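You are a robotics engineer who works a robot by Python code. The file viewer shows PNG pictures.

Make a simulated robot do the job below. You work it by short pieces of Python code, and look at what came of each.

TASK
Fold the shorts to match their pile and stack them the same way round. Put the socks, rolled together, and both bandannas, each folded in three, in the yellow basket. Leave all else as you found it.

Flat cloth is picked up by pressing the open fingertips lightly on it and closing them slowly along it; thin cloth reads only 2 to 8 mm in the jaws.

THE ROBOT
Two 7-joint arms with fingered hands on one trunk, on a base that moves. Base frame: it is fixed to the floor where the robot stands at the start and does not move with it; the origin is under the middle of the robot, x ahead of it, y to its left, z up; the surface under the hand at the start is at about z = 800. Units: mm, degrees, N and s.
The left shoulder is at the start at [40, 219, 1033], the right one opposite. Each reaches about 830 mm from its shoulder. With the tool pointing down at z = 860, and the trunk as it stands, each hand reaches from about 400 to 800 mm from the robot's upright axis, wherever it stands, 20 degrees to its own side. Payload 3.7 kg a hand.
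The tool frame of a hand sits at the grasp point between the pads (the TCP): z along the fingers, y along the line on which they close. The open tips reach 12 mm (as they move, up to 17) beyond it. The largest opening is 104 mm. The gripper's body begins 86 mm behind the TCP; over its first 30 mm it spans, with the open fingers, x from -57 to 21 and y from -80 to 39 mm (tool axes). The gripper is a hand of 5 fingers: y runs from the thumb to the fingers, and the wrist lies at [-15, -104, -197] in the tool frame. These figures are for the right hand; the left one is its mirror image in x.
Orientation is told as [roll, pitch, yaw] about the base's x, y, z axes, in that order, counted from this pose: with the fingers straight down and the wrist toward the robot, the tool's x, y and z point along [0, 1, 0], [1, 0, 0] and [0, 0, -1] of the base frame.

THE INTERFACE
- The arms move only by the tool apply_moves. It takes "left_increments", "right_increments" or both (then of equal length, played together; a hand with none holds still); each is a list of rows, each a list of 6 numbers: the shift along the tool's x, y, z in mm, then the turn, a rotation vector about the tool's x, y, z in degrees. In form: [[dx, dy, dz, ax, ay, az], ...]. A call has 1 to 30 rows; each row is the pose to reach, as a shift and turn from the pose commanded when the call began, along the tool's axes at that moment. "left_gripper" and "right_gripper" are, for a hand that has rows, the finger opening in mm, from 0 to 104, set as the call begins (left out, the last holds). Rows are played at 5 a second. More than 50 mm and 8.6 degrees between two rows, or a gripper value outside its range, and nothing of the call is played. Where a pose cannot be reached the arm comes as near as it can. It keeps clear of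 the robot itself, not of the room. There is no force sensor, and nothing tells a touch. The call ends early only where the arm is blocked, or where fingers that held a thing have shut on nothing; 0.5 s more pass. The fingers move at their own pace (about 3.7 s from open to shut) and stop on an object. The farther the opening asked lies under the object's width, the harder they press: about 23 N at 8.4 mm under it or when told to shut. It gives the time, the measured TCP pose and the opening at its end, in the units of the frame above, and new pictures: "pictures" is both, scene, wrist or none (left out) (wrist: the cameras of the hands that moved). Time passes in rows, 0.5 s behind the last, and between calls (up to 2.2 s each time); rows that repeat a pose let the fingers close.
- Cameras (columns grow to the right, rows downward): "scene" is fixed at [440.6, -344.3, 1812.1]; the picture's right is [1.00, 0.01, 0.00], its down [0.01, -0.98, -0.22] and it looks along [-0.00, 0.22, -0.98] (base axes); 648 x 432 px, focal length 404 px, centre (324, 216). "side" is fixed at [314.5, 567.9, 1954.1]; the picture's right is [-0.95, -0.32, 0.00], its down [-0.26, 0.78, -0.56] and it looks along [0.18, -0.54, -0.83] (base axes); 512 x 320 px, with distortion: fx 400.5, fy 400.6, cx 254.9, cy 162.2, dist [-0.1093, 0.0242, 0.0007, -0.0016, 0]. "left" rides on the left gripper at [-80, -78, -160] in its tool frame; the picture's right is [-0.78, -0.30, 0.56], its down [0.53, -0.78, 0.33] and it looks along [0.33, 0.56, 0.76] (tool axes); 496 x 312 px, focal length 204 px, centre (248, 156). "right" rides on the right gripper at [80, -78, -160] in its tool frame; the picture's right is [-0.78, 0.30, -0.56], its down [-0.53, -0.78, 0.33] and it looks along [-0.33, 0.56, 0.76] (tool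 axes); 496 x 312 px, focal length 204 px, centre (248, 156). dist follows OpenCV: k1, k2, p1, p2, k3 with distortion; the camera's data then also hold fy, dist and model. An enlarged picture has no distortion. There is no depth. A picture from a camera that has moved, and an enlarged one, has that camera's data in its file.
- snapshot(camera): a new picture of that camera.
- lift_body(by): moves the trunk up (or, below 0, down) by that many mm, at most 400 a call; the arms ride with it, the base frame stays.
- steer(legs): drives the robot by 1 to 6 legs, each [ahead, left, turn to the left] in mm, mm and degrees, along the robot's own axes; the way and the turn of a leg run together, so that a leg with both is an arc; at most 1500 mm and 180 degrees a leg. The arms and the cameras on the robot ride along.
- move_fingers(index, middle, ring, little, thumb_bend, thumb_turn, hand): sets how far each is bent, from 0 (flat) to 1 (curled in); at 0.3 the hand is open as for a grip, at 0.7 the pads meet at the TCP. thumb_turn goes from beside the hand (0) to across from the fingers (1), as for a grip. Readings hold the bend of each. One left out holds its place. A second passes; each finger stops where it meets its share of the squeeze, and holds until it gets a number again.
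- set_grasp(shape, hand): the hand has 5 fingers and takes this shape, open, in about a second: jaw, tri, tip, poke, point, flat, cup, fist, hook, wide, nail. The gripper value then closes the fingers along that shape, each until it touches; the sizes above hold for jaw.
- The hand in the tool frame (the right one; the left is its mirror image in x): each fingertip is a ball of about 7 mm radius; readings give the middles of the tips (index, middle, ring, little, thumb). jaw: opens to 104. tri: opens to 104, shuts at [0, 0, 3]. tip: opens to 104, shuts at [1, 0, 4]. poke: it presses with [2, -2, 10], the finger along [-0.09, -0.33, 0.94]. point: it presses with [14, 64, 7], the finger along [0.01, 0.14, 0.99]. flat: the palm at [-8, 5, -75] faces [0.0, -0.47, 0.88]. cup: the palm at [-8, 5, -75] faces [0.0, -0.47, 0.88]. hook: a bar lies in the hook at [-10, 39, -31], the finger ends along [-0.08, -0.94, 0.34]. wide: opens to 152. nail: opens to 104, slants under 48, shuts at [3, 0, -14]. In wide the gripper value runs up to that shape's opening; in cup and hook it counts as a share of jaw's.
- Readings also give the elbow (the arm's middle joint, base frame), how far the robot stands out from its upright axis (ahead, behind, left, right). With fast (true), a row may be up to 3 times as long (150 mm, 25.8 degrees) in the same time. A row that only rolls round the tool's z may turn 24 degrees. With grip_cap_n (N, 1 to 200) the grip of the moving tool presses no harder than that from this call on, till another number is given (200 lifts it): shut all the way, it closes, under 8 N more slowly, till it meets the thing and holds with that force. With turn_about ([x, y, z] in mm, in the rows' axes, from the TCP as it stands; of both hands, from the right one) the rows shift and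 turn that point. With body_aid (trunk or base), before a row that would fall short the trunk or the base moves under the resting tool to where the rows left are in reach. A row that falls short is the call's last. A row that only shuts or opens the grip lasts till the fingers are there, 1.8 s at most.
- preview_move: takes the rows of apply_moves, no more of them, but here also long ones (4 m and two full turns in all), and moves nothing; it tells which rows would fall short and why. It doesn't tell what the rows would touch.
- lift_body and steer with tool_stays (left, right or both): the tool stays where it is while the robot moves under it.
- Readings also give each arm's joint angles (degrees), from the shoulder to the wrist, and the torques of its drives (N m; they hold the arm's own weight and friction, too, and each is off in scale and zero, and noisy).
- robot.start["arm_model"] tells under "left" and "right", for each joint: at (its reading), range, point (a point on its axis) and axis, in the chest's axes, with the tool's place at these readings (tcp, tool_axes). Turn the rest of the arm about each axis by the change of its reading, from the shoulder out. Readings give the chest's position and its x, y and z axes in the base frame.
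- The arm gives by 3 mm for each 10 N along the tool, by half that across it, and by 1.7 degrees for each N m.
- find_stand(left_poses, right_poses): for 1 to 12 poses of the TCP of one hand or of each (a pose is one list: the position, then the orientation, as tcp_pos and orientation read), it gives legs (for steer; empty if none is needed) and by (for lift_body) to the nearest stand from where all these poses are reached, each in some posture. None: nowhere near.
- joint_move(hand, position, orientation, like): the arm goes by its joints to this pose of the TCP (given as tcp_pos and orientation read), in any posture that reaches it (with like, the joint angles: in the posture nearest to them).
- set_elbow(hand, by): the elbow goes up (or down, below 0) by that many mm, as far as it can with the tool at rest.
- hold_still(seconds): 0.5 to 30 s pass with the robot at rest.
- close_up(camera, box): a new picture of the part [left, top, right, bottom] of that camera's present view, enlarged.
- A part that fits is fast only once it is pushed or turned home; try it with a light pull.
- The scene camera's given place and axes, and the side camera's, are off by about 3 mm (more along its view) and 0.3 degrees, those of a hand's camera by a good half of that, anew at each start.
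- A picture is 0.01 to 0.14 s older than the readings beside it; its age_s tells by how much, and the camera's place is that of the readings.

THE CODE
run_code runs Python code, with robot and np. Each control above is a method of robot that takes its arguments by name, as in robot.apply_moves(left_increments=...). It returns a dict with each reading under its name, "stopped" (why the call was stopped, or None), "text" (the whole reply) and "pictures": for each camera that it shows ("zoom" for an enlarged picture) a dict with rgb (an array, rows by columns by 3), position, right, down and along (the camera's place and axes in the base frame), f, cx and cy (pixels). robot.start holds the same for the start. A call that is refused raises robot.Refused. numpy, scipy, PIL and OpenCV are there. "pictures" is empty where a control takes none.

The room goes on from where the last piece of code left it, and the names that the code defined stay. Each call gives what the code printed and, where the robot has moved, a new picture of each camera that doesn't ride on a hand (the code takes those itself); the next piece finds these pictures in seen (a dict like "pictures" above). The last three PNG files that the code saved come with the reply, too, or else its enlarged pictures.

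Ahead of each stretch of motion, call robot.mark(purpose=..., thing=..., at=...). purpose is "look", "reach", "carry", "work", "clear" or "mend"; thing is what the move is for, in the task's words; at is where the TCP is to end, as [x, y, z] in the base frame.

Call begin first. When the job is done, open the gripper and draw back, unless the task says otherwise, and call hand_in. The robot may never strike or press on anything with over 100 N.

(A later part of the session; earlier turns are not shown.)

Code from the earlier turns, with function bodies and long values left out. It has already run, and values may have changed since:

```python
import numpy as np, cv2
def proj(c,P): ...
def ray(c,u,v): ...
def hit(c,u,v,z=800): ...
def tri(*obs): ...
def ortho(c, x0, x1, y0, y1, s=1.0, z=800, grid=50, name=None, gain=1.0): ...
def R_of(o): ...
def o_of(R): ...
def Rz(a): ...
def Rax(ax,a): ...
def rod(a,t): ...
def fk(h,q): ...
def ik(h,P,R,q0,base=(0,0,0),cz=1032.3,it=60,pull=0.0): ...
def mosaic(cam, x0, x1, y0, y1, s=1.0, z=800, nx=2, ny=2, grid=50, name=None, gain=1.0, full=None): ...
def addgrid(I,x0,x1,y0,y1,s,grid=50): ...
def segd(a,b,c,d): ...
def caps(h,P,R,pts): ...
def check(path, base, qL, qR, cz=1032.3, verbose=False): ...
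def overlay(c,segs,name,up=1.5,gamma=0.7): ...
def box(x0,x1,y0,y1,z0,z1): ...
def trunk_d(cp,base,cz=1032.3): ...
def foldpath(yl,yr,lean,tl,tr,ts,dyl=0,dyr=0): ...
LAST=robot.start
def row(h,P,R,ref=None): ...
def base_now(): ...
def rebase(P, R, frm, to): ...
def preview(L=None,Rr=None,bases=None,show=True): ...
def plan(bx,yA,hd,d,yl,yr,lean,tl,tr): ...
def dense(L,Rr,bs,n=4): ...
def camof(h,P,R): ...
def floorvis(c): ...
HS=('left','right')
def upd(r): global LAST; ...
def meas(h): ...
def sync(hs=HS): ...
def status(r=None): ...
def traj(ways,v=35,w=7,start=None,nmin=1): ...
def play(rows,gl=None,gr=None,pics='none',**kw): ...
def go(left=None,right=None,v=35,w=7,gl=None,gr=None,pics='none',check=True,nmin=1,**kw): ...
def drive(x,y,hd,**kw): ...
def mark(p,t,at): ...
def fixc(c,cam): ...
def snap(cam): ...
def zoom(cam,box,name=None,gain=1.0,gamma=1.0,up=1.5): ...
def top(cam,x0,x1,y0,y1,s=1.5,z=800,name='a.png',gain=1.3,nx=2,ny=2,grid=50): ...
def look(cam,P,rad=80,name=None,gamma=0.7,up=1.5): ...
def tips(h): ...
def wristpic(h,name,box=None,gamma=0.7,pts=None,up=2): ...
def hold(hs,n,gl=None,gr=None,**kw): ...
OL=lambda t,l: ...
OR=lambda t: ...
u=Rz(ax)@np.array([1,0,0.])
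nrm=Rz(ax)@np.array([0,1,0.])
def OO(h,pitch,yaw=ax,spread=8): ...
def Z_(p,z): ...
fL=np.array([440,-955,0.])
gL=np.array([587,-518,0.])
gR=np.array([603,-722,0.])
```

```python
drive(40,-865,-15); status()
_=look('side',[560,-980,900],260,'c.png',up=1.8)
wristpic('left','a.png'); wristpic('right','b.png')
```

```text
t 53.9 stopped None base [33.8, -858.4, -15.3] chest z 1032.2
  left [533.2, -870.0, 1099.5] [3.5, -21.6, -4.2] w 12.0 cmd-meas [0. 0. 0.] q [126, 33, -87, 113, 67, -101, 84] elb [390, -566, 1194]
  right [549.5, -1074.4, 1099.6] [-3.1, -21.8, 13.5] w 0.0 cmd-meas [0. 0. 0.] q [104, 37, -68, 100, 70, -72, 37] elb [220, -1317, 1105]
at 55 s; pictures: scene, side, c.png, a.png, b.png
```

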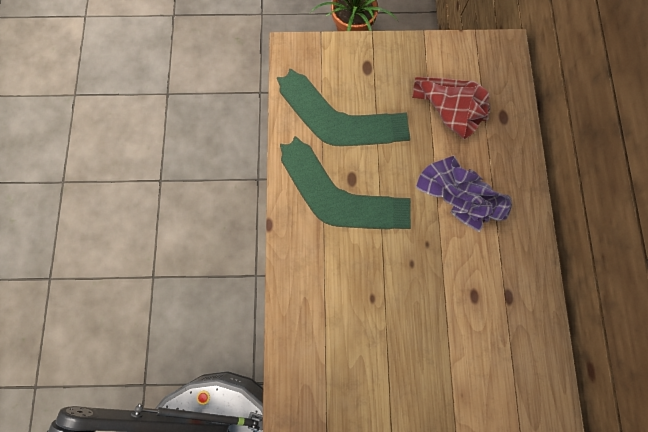

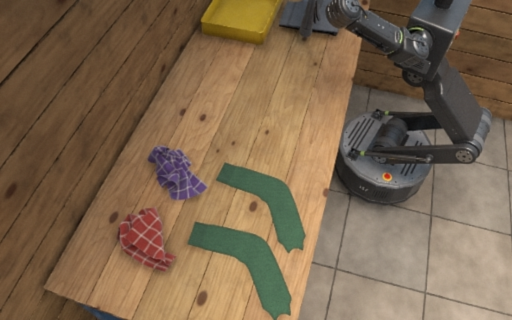

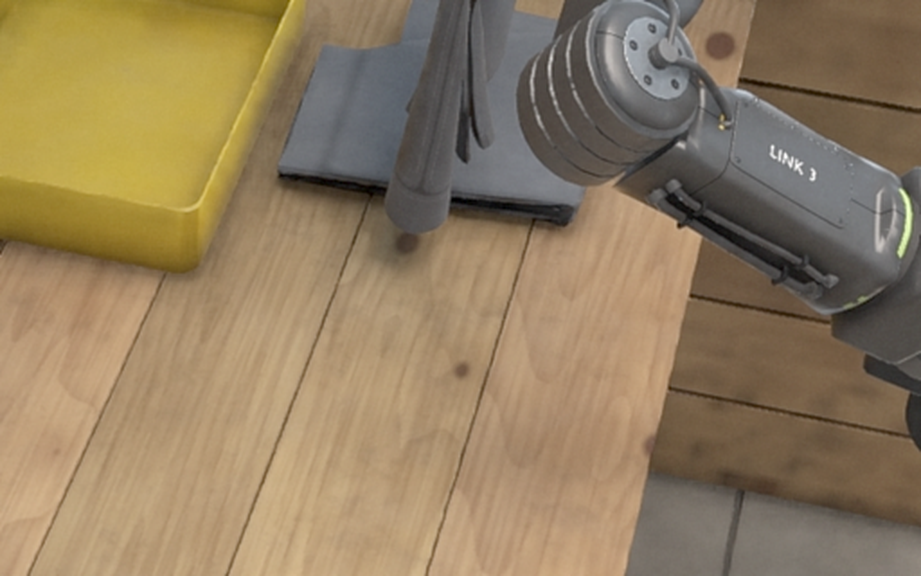

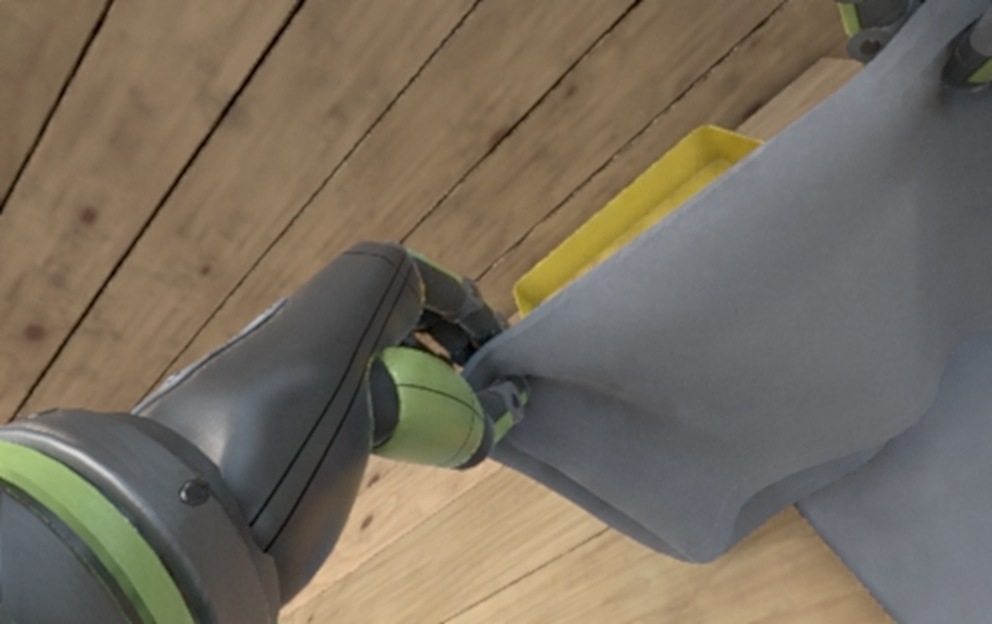

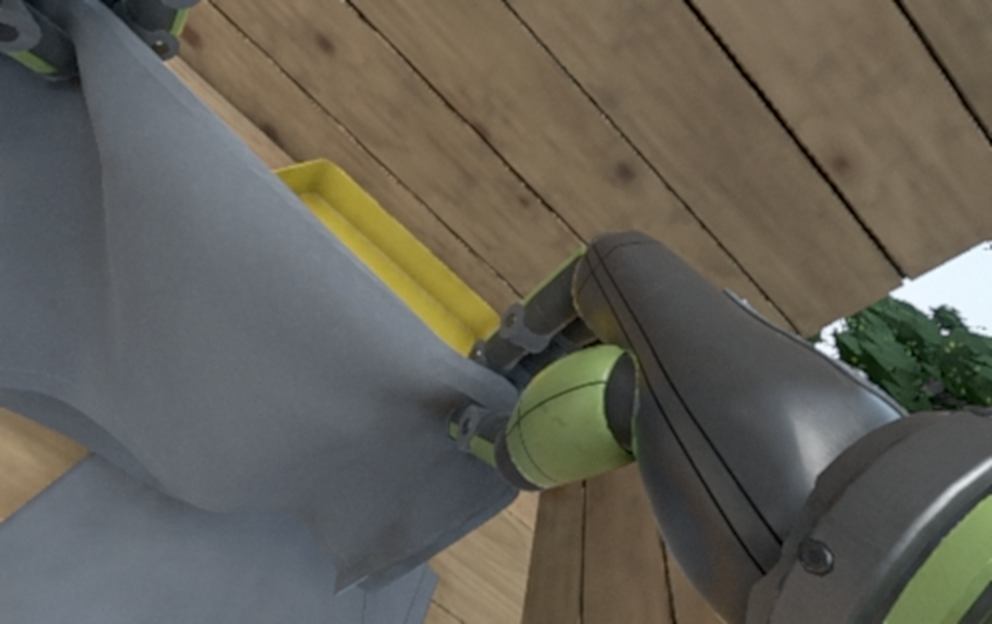

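```python
cl=snap('left'); cr=snap('right'); cs=snap('side')
for z in (815,830):
    print(z,hit(cl,398.5,252.5,z).round(0),hit(cl,447,311,z).round(0),hit(cr,45,227.5,z).round(0),hit(cr,1,260,z).round(0),hit(cr,218,288,z).round(0),hit(cr,211,311,z).round(0))
zc=look('side',[560,-900,900],130,'a.png',up=1.8)
gapL=gL; d=gR-gL
fL=np.array([463,-957,0.]); fR=fL+d
def lay(off,h,p): return (Z_(fL+off*u,832+h),OO('left',p)),(Z_(fR+off*u,832+h),OO('right',p))
seq=[lay(215,270,25),lay(232,238,27),lay(180,180,30),lay(135,150,33),lay(75,100,35),lay(25,52,35),lay(0,22,35)]
L=[s[0] for s in seq];Rr=[s[1] for s in seq]
preview(L,Rr)
path,bb=dense(L,Rr,[tuple(base_now())]*len(L),1)
print(check(path,bb,LAST['left_joint angles'],LAST['right_joint angles'],verbose=True)[0])
```

```text
815 [ 547. -931.  815.] [ 468. -936.  815.] [ 542. -932.  815.] [ 490. -934.  815.] [  623. -1237.   815.] [  581. -1239.   815.]
830 [ 541. -932.  830.] [ 465. -936.  830.] [ 537. -936.  830.] [ 487. -937.  830.] [  615. -1229.   830.] [  575. -1231.   830.]
every row is in reach
left fingertips at the last pose, as now bent (base frame): [[480.0, -964.0, 860.0], [479.0, -946.0, 859.0], [474.0, -929.0, 862.0], [467.0, -916.0, 874.0], [462.0, -958.0, 854.0]]
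right fingertips at the last pose, as now bent (base frame): [[482.0, -1152.0, 852.0], [486.0, -1171.0, 852.0], [485.0, -1187.0, 856.0], [510.0, -1195.0, 889.0], [468.0, -1162.0, 843.0]]
0 err 0 0 arm 24 trunk 226 [116.  18. -91.  77.  54. -84.  69.] [101.  22. -67.  56.  74. -57.   6.] [ 416. -652. 1169.] [  270. -1253.  1100.]
1 err 0 0 arm 24 trunk 232 [112.  19. -92.  79.  48. -81.  71.] [ 97.  21. -66.  56.  70. -52.   6.] [ 426. -648. 1146.] [  275. -1253.  1077.]
2 err 0 0 arm 24 trunk 224 [108.  22. -95.  97.  40. -89.  85.] [ 87.  35. -67.  82.  59. -48.  22.] [ 431. -636. 1127.] [  229. -1313.  1029.]
3 err 0 0 arm 24 trunk 204 [ 108.   21. -100.  107.   37.  -96.   96.] [ 81.  44. -66.  98.  50. -46.  31.] [ 432. -642. 1126.] [  187. -1343.  1002.]
4 err 0 0 arm 24 trunk 166 [ 111.   14. -110.  117.   38. -103.  113.] [ 70.  55. -64. 114.  38. -43.  41.] [ 427. -677. 1139.] [  129. -1369.   973.]
5 err 0 0 arm 24 trunk 119 [ 115.    3. -120.  122.   45. -104.  132.] [ 58.  63. -62. 123.  27. -40.  49.] [ 410. -735. 1158.] [   78. -1381.   956.]
6 err 0 0 arm 24 trunk 96 [ 114.   -4. -124.  123.   48. -106.  141.] [ 50.  66. -60. 127.  19. -37.  54.] [ 400. -771. 1153.] [   52. -1383.   948.]
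{'err': 0, 'arm': 23, 'trunk': 95, 'low': 948, 'lim': 9, 'ymin': -1383}
at 56 s; pictures: scene, side, a.png
```

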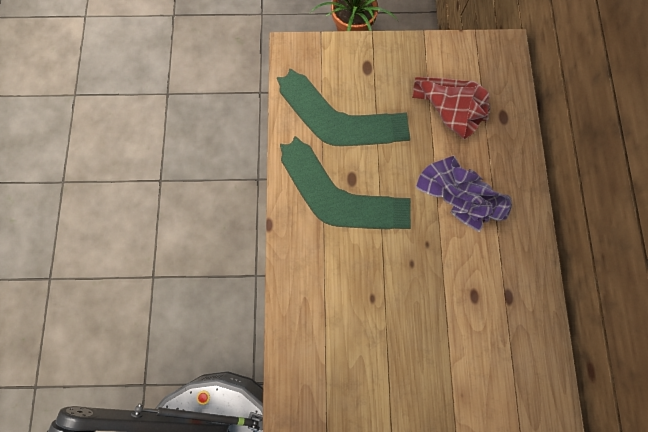

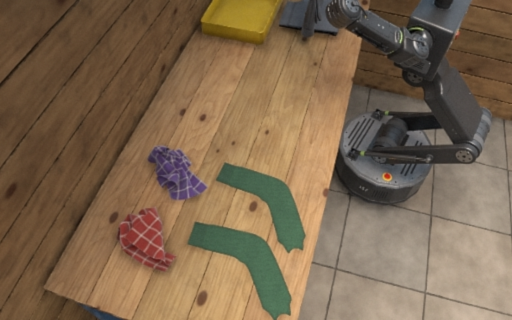

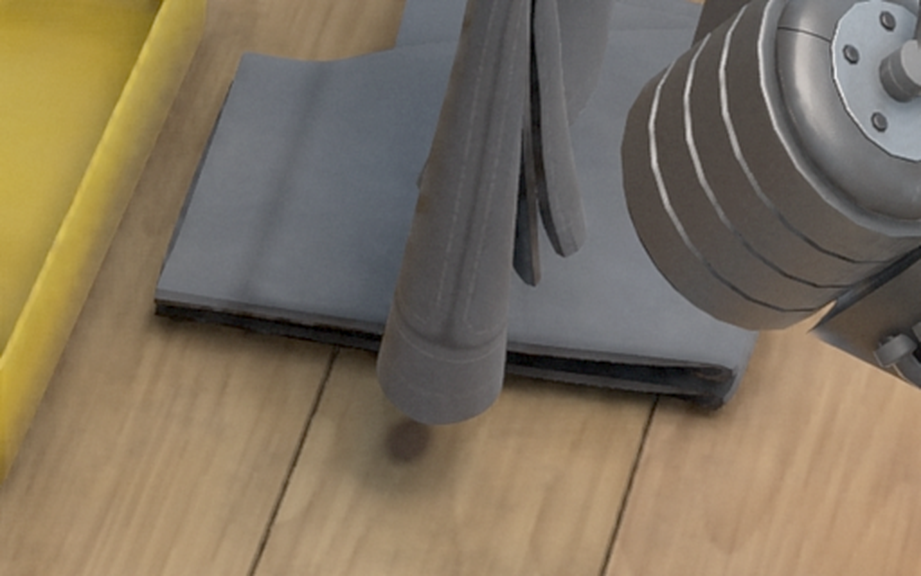

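```python
fL=np.array([463,-969,0.]); fR=fL+d
def lay(off,h,p): return (Z_(fL+off*u,822+h),OO('left',p)),(Z_(fR+off*u,822+h),OO('right',p))
seq=[lay(205,275,24),lay(228,252,26),lay(182,188,30),lay(130,150,33)]
go(left=[s[0] for s in seq],right=[s[1] for s in seq],v=[28,14,16,16]); status()
_=look('side',[600,-930,880],150,'c.png',up=1.8)
wristpic('left','a.png'); wristpic('right','b.png')
```

```text
t 60.5 stopped None base [33.8, -858.4, -15.3] chest z 1031.9
  left [592.1, -957.6, 972.6] [5.2, -32.5, -4.8] w 12.0 cmd-meas [ 0.5 -0.7 -0.6] q [110, 18, -101, 108, 38, -97, 99] elb [435, -655, 1131]
  right [609.2, -1161.0, 972.4] [-5.1, -32.4, 14.3] w 0.0 cmd-meas [-0.6 -1.3 -0.4] q [81, 48, -68, 100, 51, -45, 32] elb [179, -1355, 1005]
at 61 s; pictures: scene, side, c.png, a.png, b.png
```

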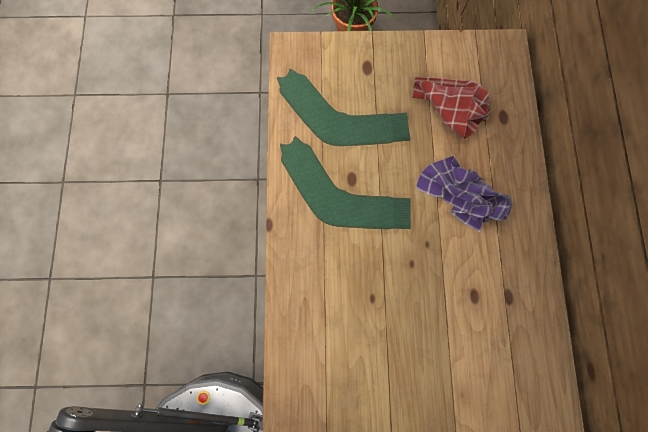

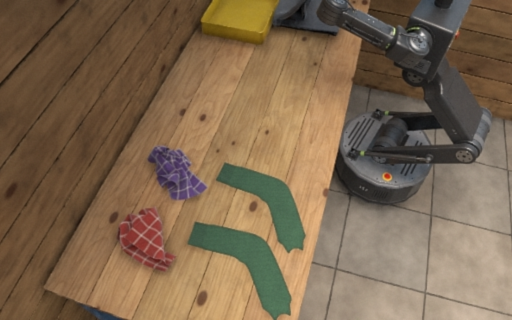

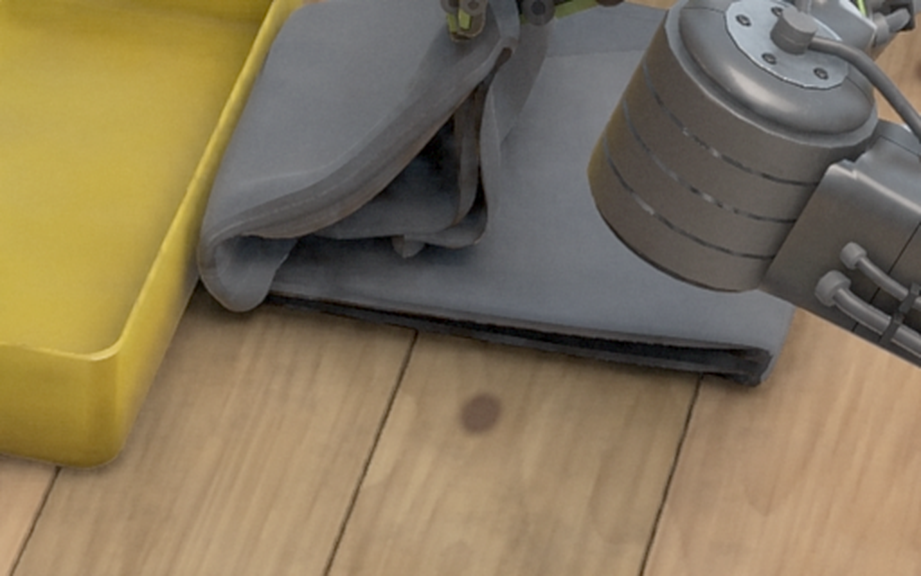

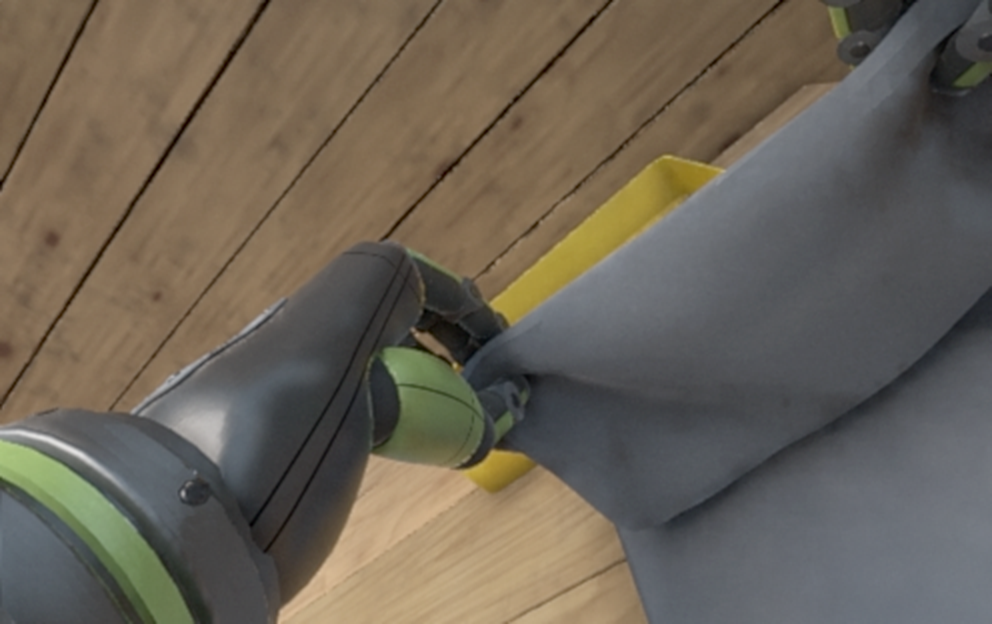

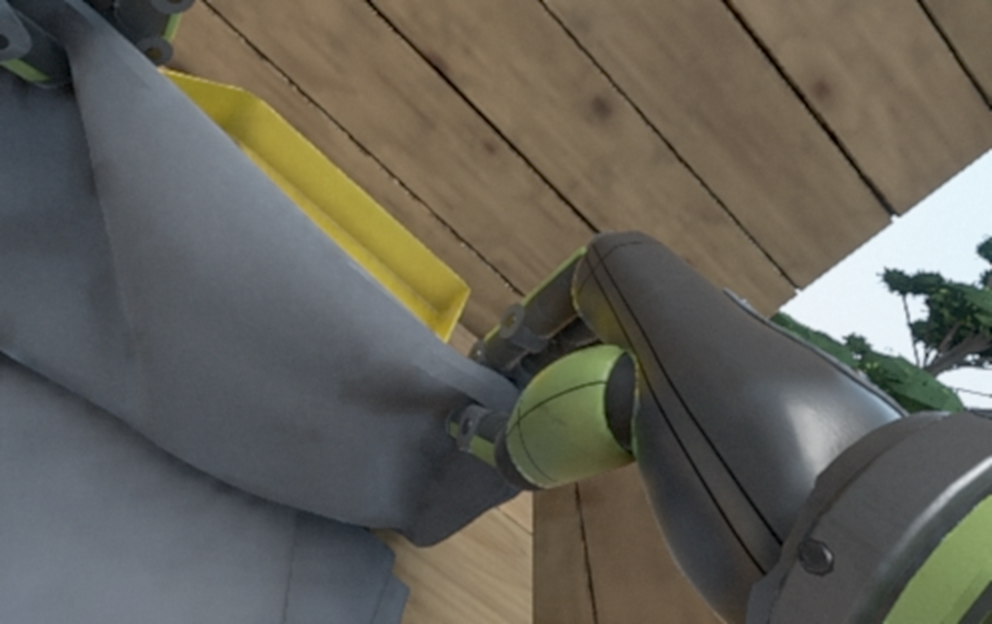

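```python
zc=zoom('side',[265,0,325,38],'a.png',up=2,gamma=0.55)
for nm,(a,b,z) in dict(bulge=(200,260,840),end=(240,305,815)).items(): pass
segs=[([x,-925,820],[x,-925,900]) for x in (600,650,700,750)]+[([560,-925,z],[750,-925,z]) for z in (820,860,900)]
overlay(zc,segs,'b.png',up=2,gamma=0.55)
```

```text
at 61 s; pictures: a.png, b.png
```

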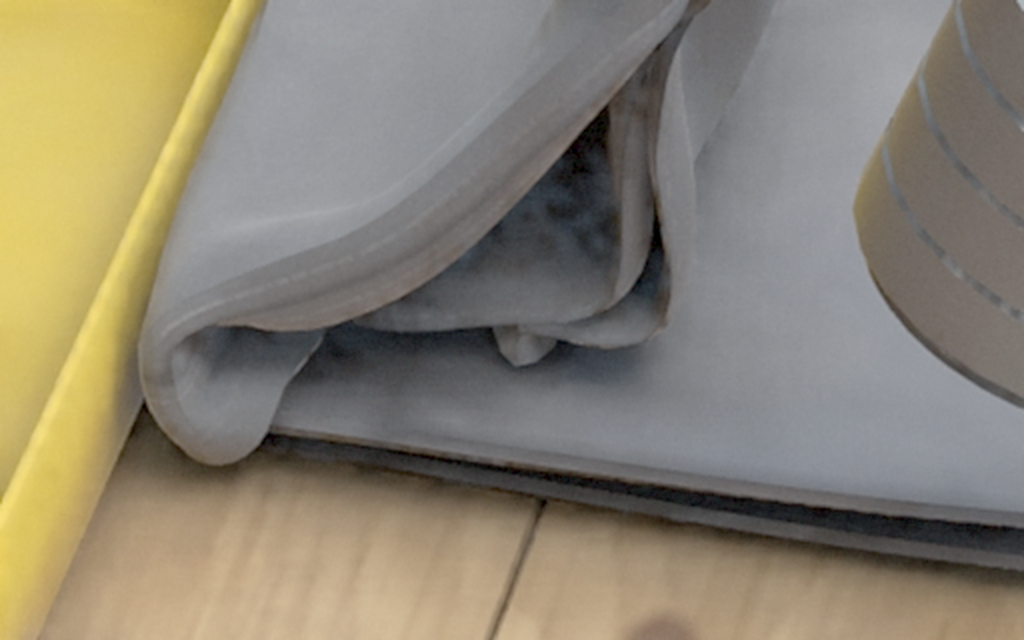

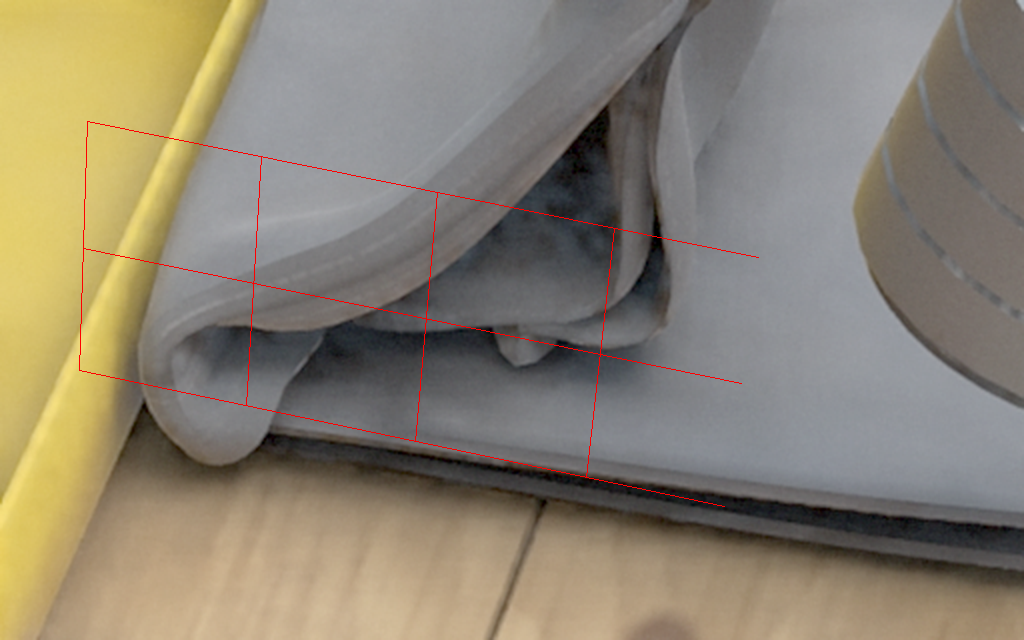

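```python
seq=[lay(72,112,35),lay(15,68,35)]
go(left=[s[0] for s in seq],right=[s[1] for s in seq],v=[16,16]); status()
zc=zoom('side',[265,0,355,50],'c.png',up=2,gamma=0.6)
wristpic('left','a.png'); wristpic('right','b.png')
```

```text
t 63.0 stopped None base [33.8, -858.4, -15.3] chest z 1032.2
  left [478.2, -966.7, 890.4] [5.6, -34.7, -5.0] w 12.0 cmd-meas [-0.3 -1.1 -0.4] q [107, 4, -111, 122, 40, -114, 125] elb [429, -733, 1119]
  right [493.8, -1170.7, 891.1] [-5.6, -34.7, 14.5] w 0.0 cmd-meas [ 0.1 -1.1 -1.1] q [62, 68, -65, 126, 28, -38, 52] elb [66, -1390, 975]
at 63 s; pictures: scene, side, c.png, a.png, b.png
```

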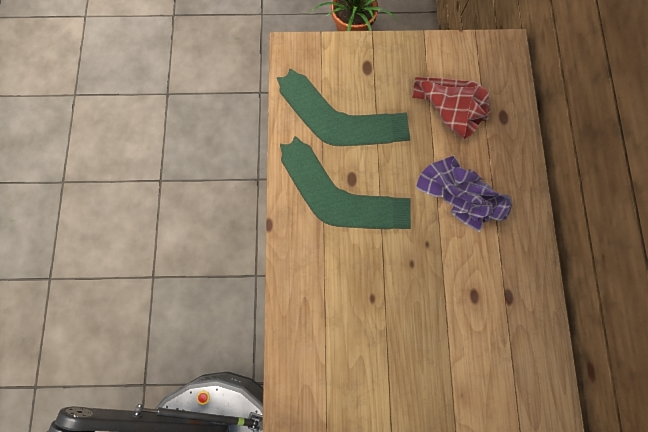

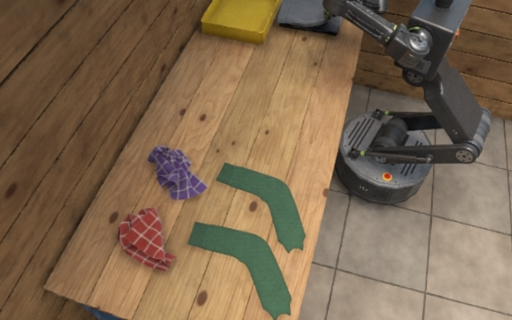

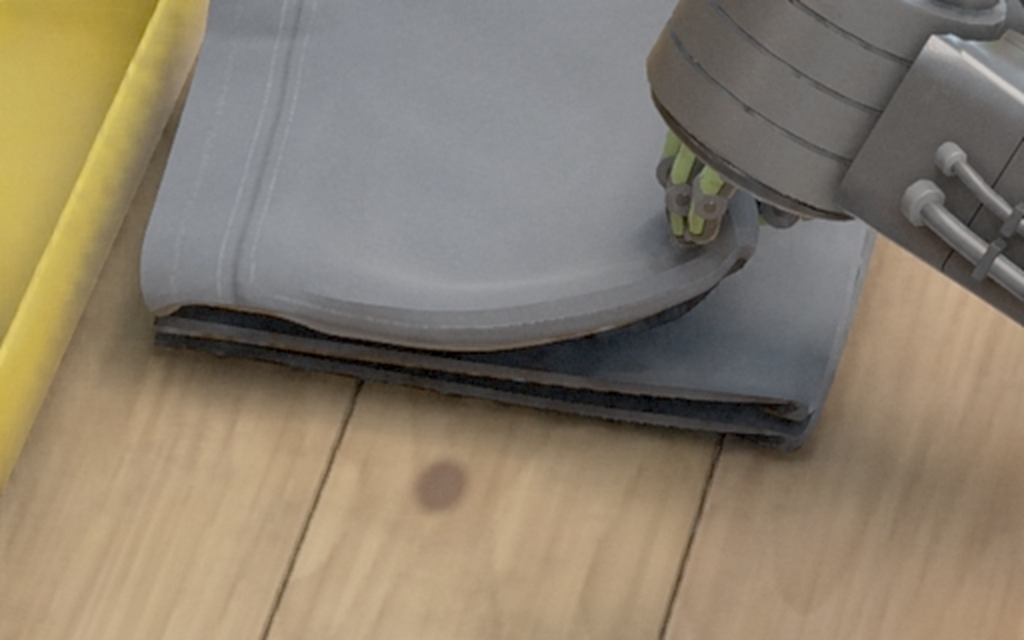

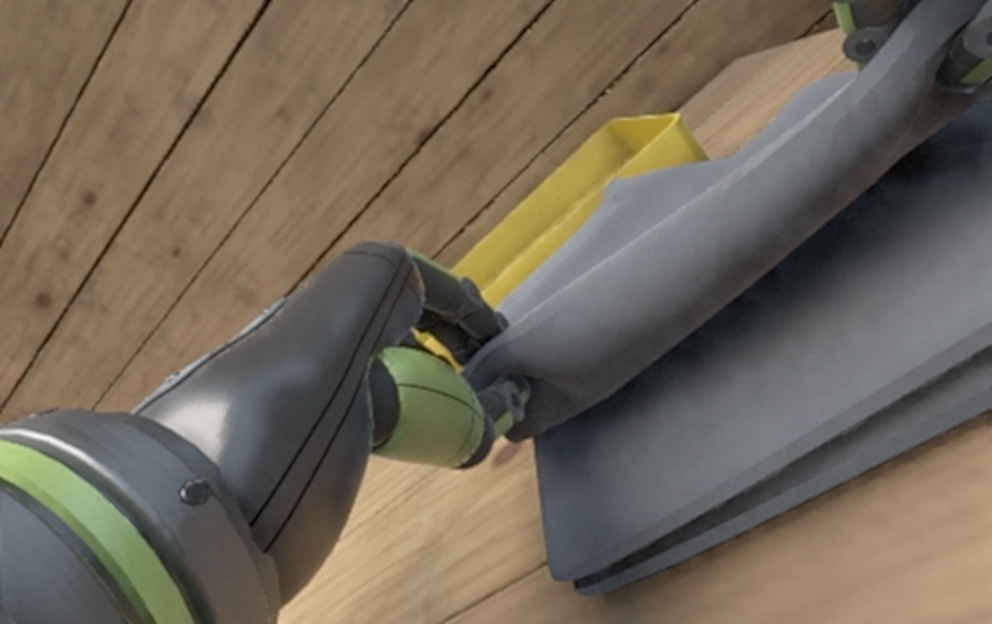

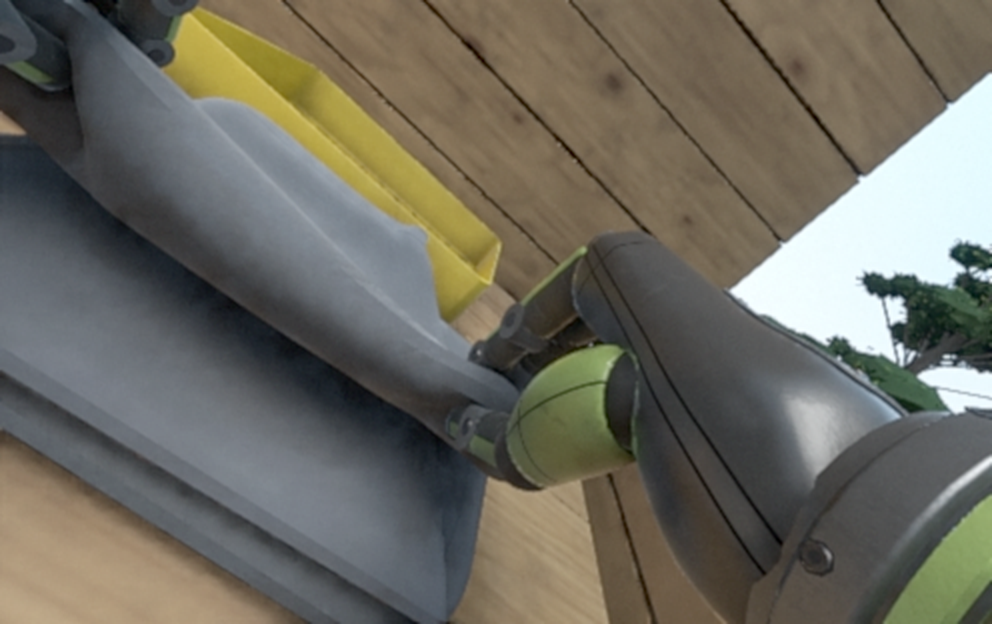

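```python
cl=snap('left'); cr=snap('right'); cs=zoom('side',[265,0,355,50])
print(tri((cl,279,290),(cs,405,203)))
for z in (820,830): print(z,hit(cl,279,290,z).round(0),hit(cl,495,168,z).round(0),hit(cr,1,184,z).round(0),hit(cr,200,311,z).round(0),hit(cr,226,308,z).round(0),hit(cr,243,245,z).round(0))
seq=[lay(-3,44,35),lay(-10,30,35)]
preview([s[0] for s in seq],[s[1] for s in seq])
```

```text
(array([ 431.66441034, -942.1084529 ,  826.83777722]), [1.9870184113464922, 1.9870184113462992])
820 [ 434. -937.  820.] [  443. -1117.   820.] [  428. -1040.   820.] [  433. -1199.   820.] [  448. -1223.   820.] [  531. -1233.   820.]
830 [ 427. -945.  830.] [  435. -1112.   830.] [  421. -1045.   830.] [  426. -1193.   830.] [  440. -1216.   830.] [  517. -1225.   830.]
every row is in reach
left fingertips at the last pose, as now bent (base frame): [[470.0, -977.0, 858.0], [469.0, -959.0, 857.0], [463.0, -942.0, 860.0], [457.0, -928.0, 872.0], [452.0, -971.0, 852.0]]
right fingertips at the last pose, as now bent (base frame): [[472.0, -1165.0, 850.0], [476.0, -1184.0, 850.0], [475.0, -1200.0, 854.0], [500.0, -1208.0, 886.0], [458.0, -1175.0, 841.0]]
at 63 s; pictures: scene, side, 241_zoom.png
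```

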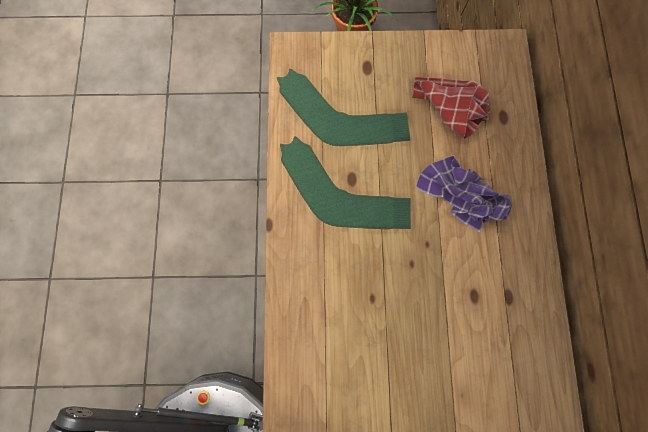

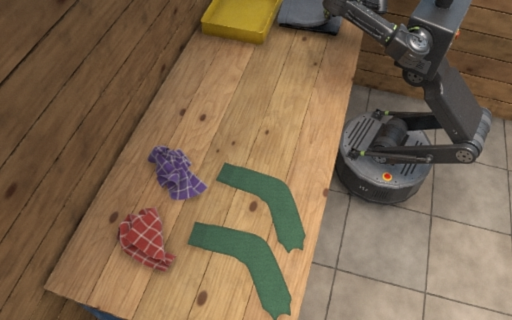

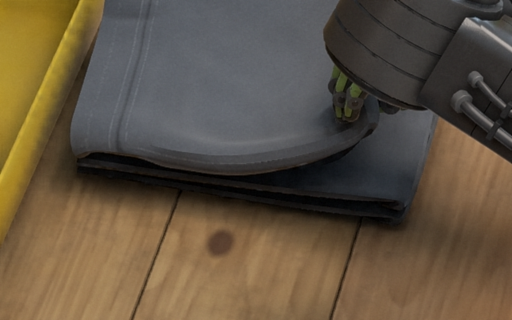

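```python
seq=[lay(-1,46,35),lay(-7,32,35)]
rel=[lay(-14,35,34),lay(-38,45,27),lay(-30,130,12)]
r=preview([s[0] for s in seq+rel],[s[1] for s in seq+rel])
assert 'every row' in r['text']
go(left=[s[0] for s in seq],right=[s[1] for s in seq],v=12); status()
mark('clear','shorts',rel[-1][0][0])
hold(HS,1,gl=44,gr=44)
go(left=[s[0] for s in rel],right=[s[1] for s in rel],v=[8,14,30]); status()
zc=zoom('side',[265,0,355,50],'c.png',up=2,gamma=0.6)
wristpic('left','a.png'); wristpic('right','b.png')
```

```text
every row is in reach
left fingertips at the last pose, as now bent (base frame): [[451.0, -978.0, 952.0], [449.0, -960.0, 950.0], [445.0, -943.0, 955.0], [445.0, -929.0, 967.0], [432.0, -972.0, 953.0]]
right fingertips at the last pose, as now bent (base frame): [[451.0, -1167.0, 949.0], [455.0, -1185.0, 948.0], [455.0, -1202.0, 952.0], [491.0, -1208.0, 973.0], [434.0, -1177.0, 946.0]]
t 64.5 stopped None base [33.8, -858.4, -15.3] chest z 1033.0
  left [455.8, -968.1, 855.4] [5.6, -34.8, -5.1] w 12.0 cmd-meas [ 0.2 -1.5 -1.4] q [105, -1, -116, 123, 41, -115, 133] elb [424, -762, 1107]
  right [472.3, -1171.6, 855.6] [-5.7, -34.8, 14.5] w 0.0 cmd-meas [-0.3 -2.  -1.6] q [53, 70, -65, 129, 17, -35, 58] elb [43, -1391, 967]
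t 68.1 stopped None base [33.8, -858.4, -15.3] chest z 1031.9
  left [433.4, -971.1, 952.3] [1.6, -11.7, -3.5] w 44.9 cmd-meas [-0.3 -0.4 -0.3] q [118, 11, -95, 119, 72, -101, 115] elb [412, -689, 1180]
  right [448.9, -1174.4, 952.5] [-1.6, -12.1, 13.1] w 44.6 cmd-meas [ 0.2 -1.1 -0.5] q [83, 64, -62, 122, 73, -68, 31] elb [98, -1389, 1023]
at 68 s; pictures: scene, side, c.png, a.png, b.png
```

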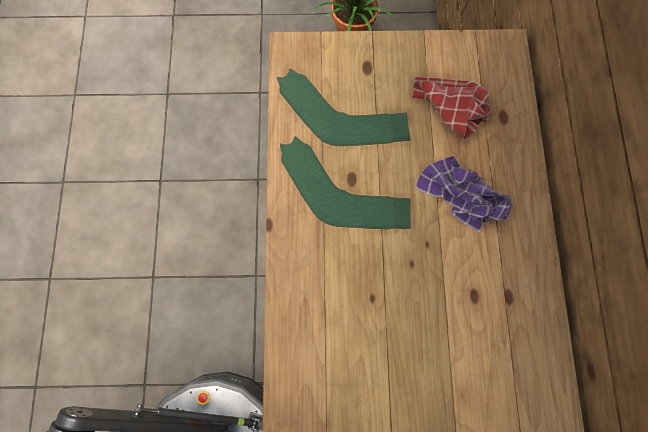

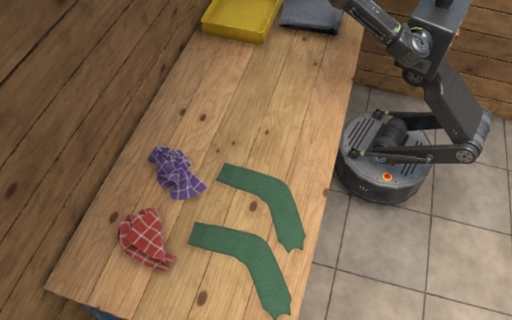

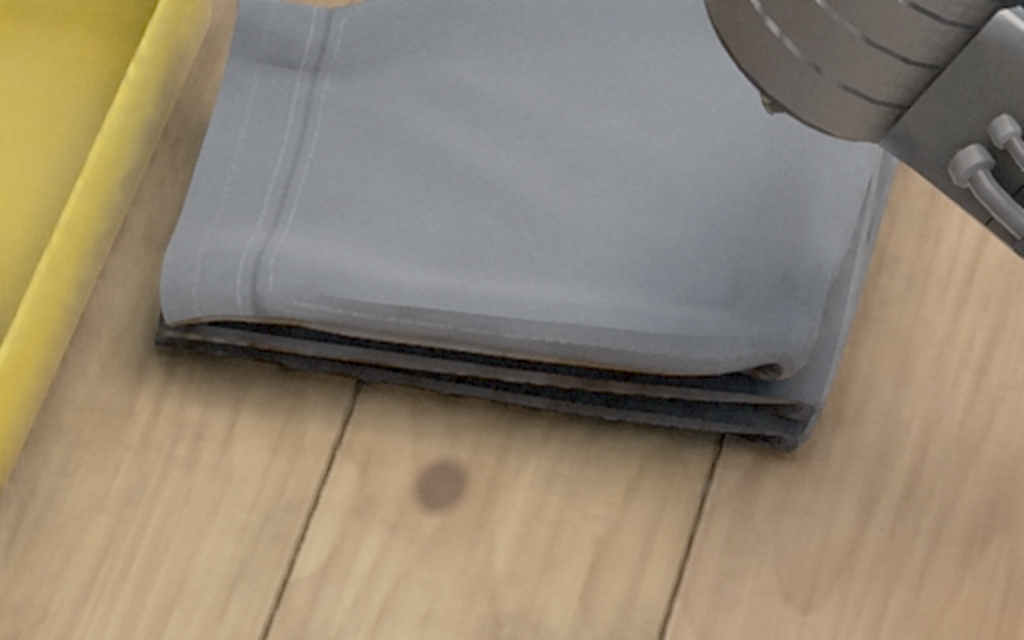

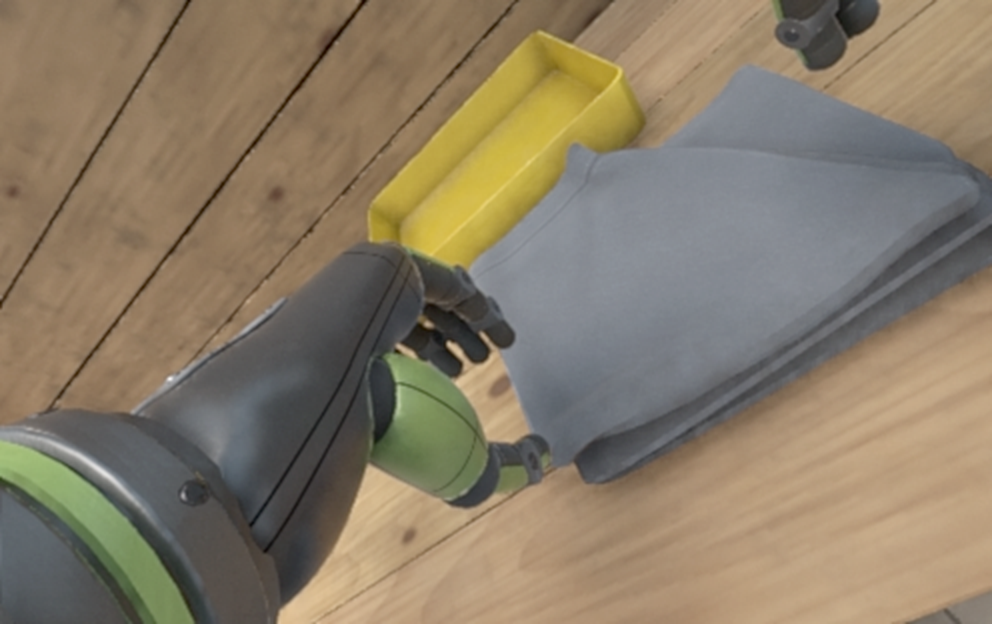

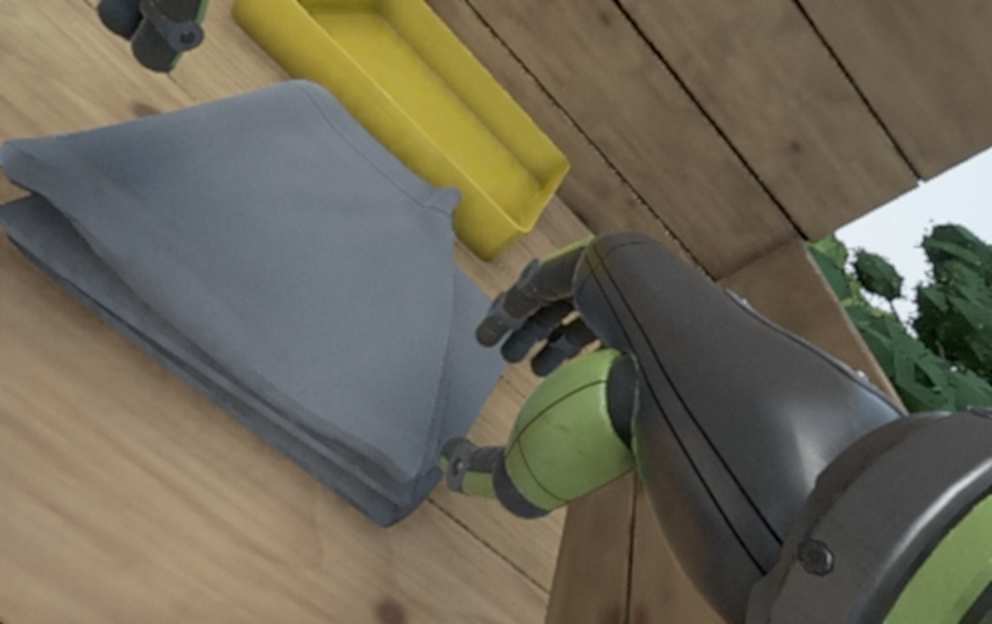

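```python
cl=snap('left'); cr=snap('right')
print('waist corner',tri((cl,288.5,73),(cr,228.5,95)))
print('waist crease',tri((cl,290,92),(cr,213,103)))
print('fold +y corner',tri((cl,280,232),(cr,1,76)))
print('fold -y corner',tri((cl,489,93),(cr,207,239)))
print('basket far -y rim',tri((cl,269.5,16),(cr,284,83)))
print('basket near -y rim',tri((cl,310,34),(cr,263,116)))
print('basket near -y foot',hit(cl,323,62,800),hit(cr,246,130,800))
_=top('left',380,1080,-1300,-750,1.3,z=840,name='a.png',gain=1.2)
_=top('right',380,1080,-1300,-750,1.3,z=840,name='b.png',gain=1.2)
```

```text
waist corner (array([  710.62280743, -1081.01771366,   859.41683219]), [0.44985497389897333, 0.44985497389894735])
waist crease (array([  741.55474571, -1062.74832995,   797.04054298]), [2.811196532599586, 2.811196532599593])
fold +y corner (array([ 424.61610687, -950.95184729,  877.15000153]), [0.8864059735199159, 0.8864059735198606])
fold -y corner (array([  453.93841318, -1206.3869632 ,   837.52506573]), [3.201599516134788, 3.201599516134794])
basket far -y rim (array([ 1122.32824993, -1168.74271268,   829.91148582]), [3.5173073742448775, 3.5173073742449175])
basket near -y rim (array([  795.40064155, -1172.08418613,   843.45783139]), [4.408413654434095, 4.408413654433864])
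basket near -y foot [  749.03774742 -1156.40245244   800.        ] [  751.41662457 -1166.0135484    800.        ]
at 68 s; pictures: a.png, b.png
```

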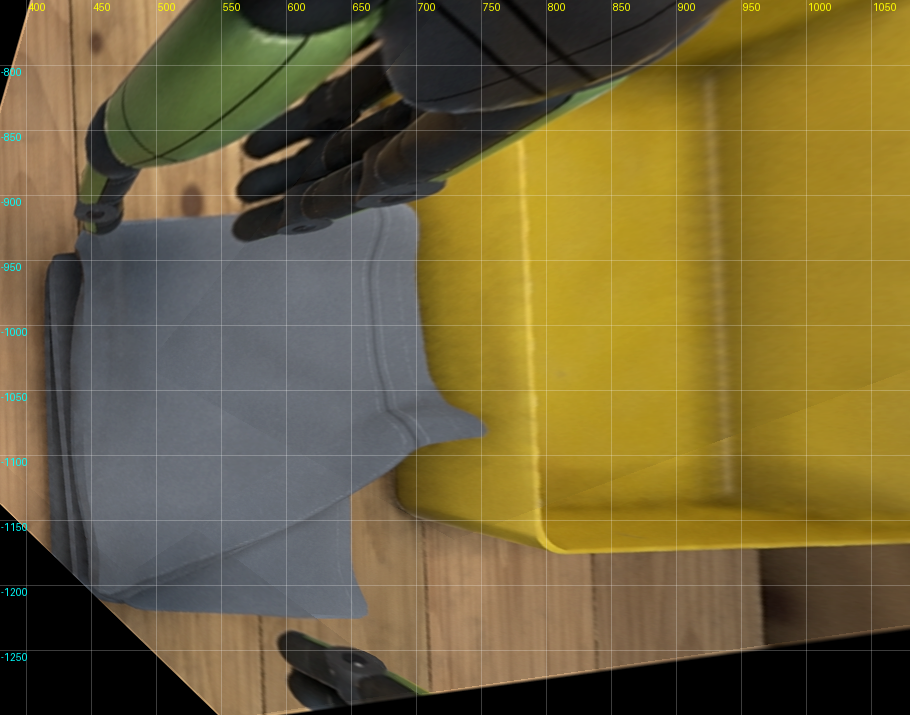

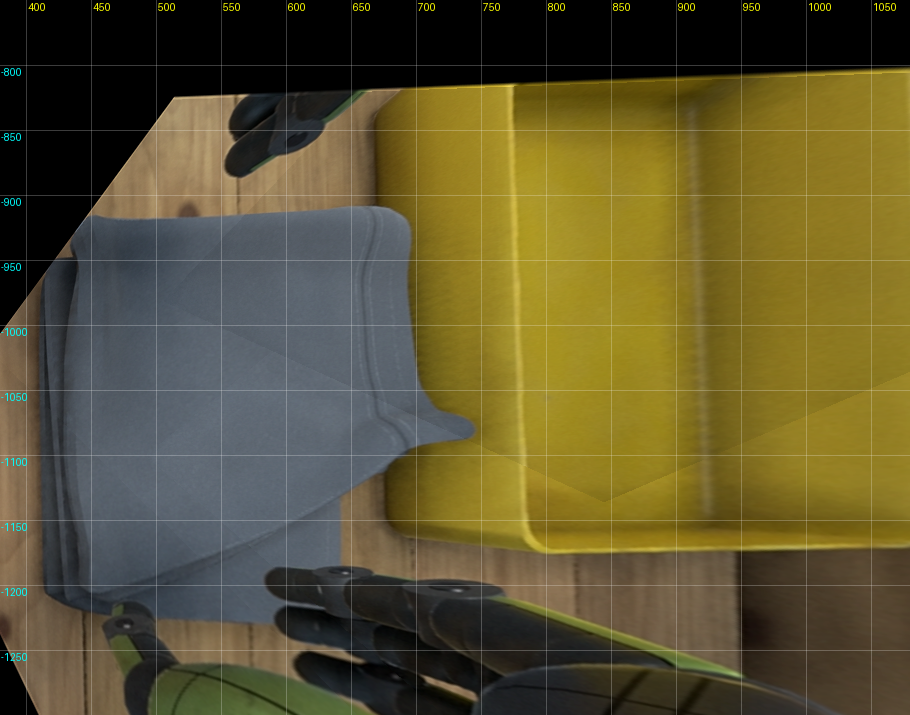

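```python
RL=R_of([0,0,0]); RR=R_of([0,0,5])
L=[([432,-965,905],RL),([434,-964,880],RL),([434,-964,856],RL),([434,-964,846],RL)]
Rr=[([630,-1040,895],RR),([660,-1015,846],RR),([662,-1080,842],RR),([662,-1088,832],RR)]
mark('work','shorts',Rr[-1][0])
go(left=L,right=Rr,v=[40,25,18,8]); status()
zc=zoom('side',[265,0,355,50],'c.png',up=2,gamma=0.6)
wristpic('left','a.png'); wristpic('right','b.png')
```

```text
t 71.6 stopped None base [33.8, -858.3, -15.3] chest z 1031.3
  left [435.7, -961.1, 851.9] [-0.3, -1.1, 0.1] w 45.4 cmd-meas [-1.7 -2.9 -5.9] q [106, 13, -102, 118, 67, -94, 120] elb [438, -684, 1116]
  right [663.4, -1074.5, 847.4] [0.9, -0.1, 5.1] w 44.5 cmd-meas [ -1.4 -13.5 -15.4] q [84, 16, -74, 62, 63, -65, 27] elb [299, -1229, 1002]
at 72 s; pictures: scene, side, c.png, a.png, b.png
```

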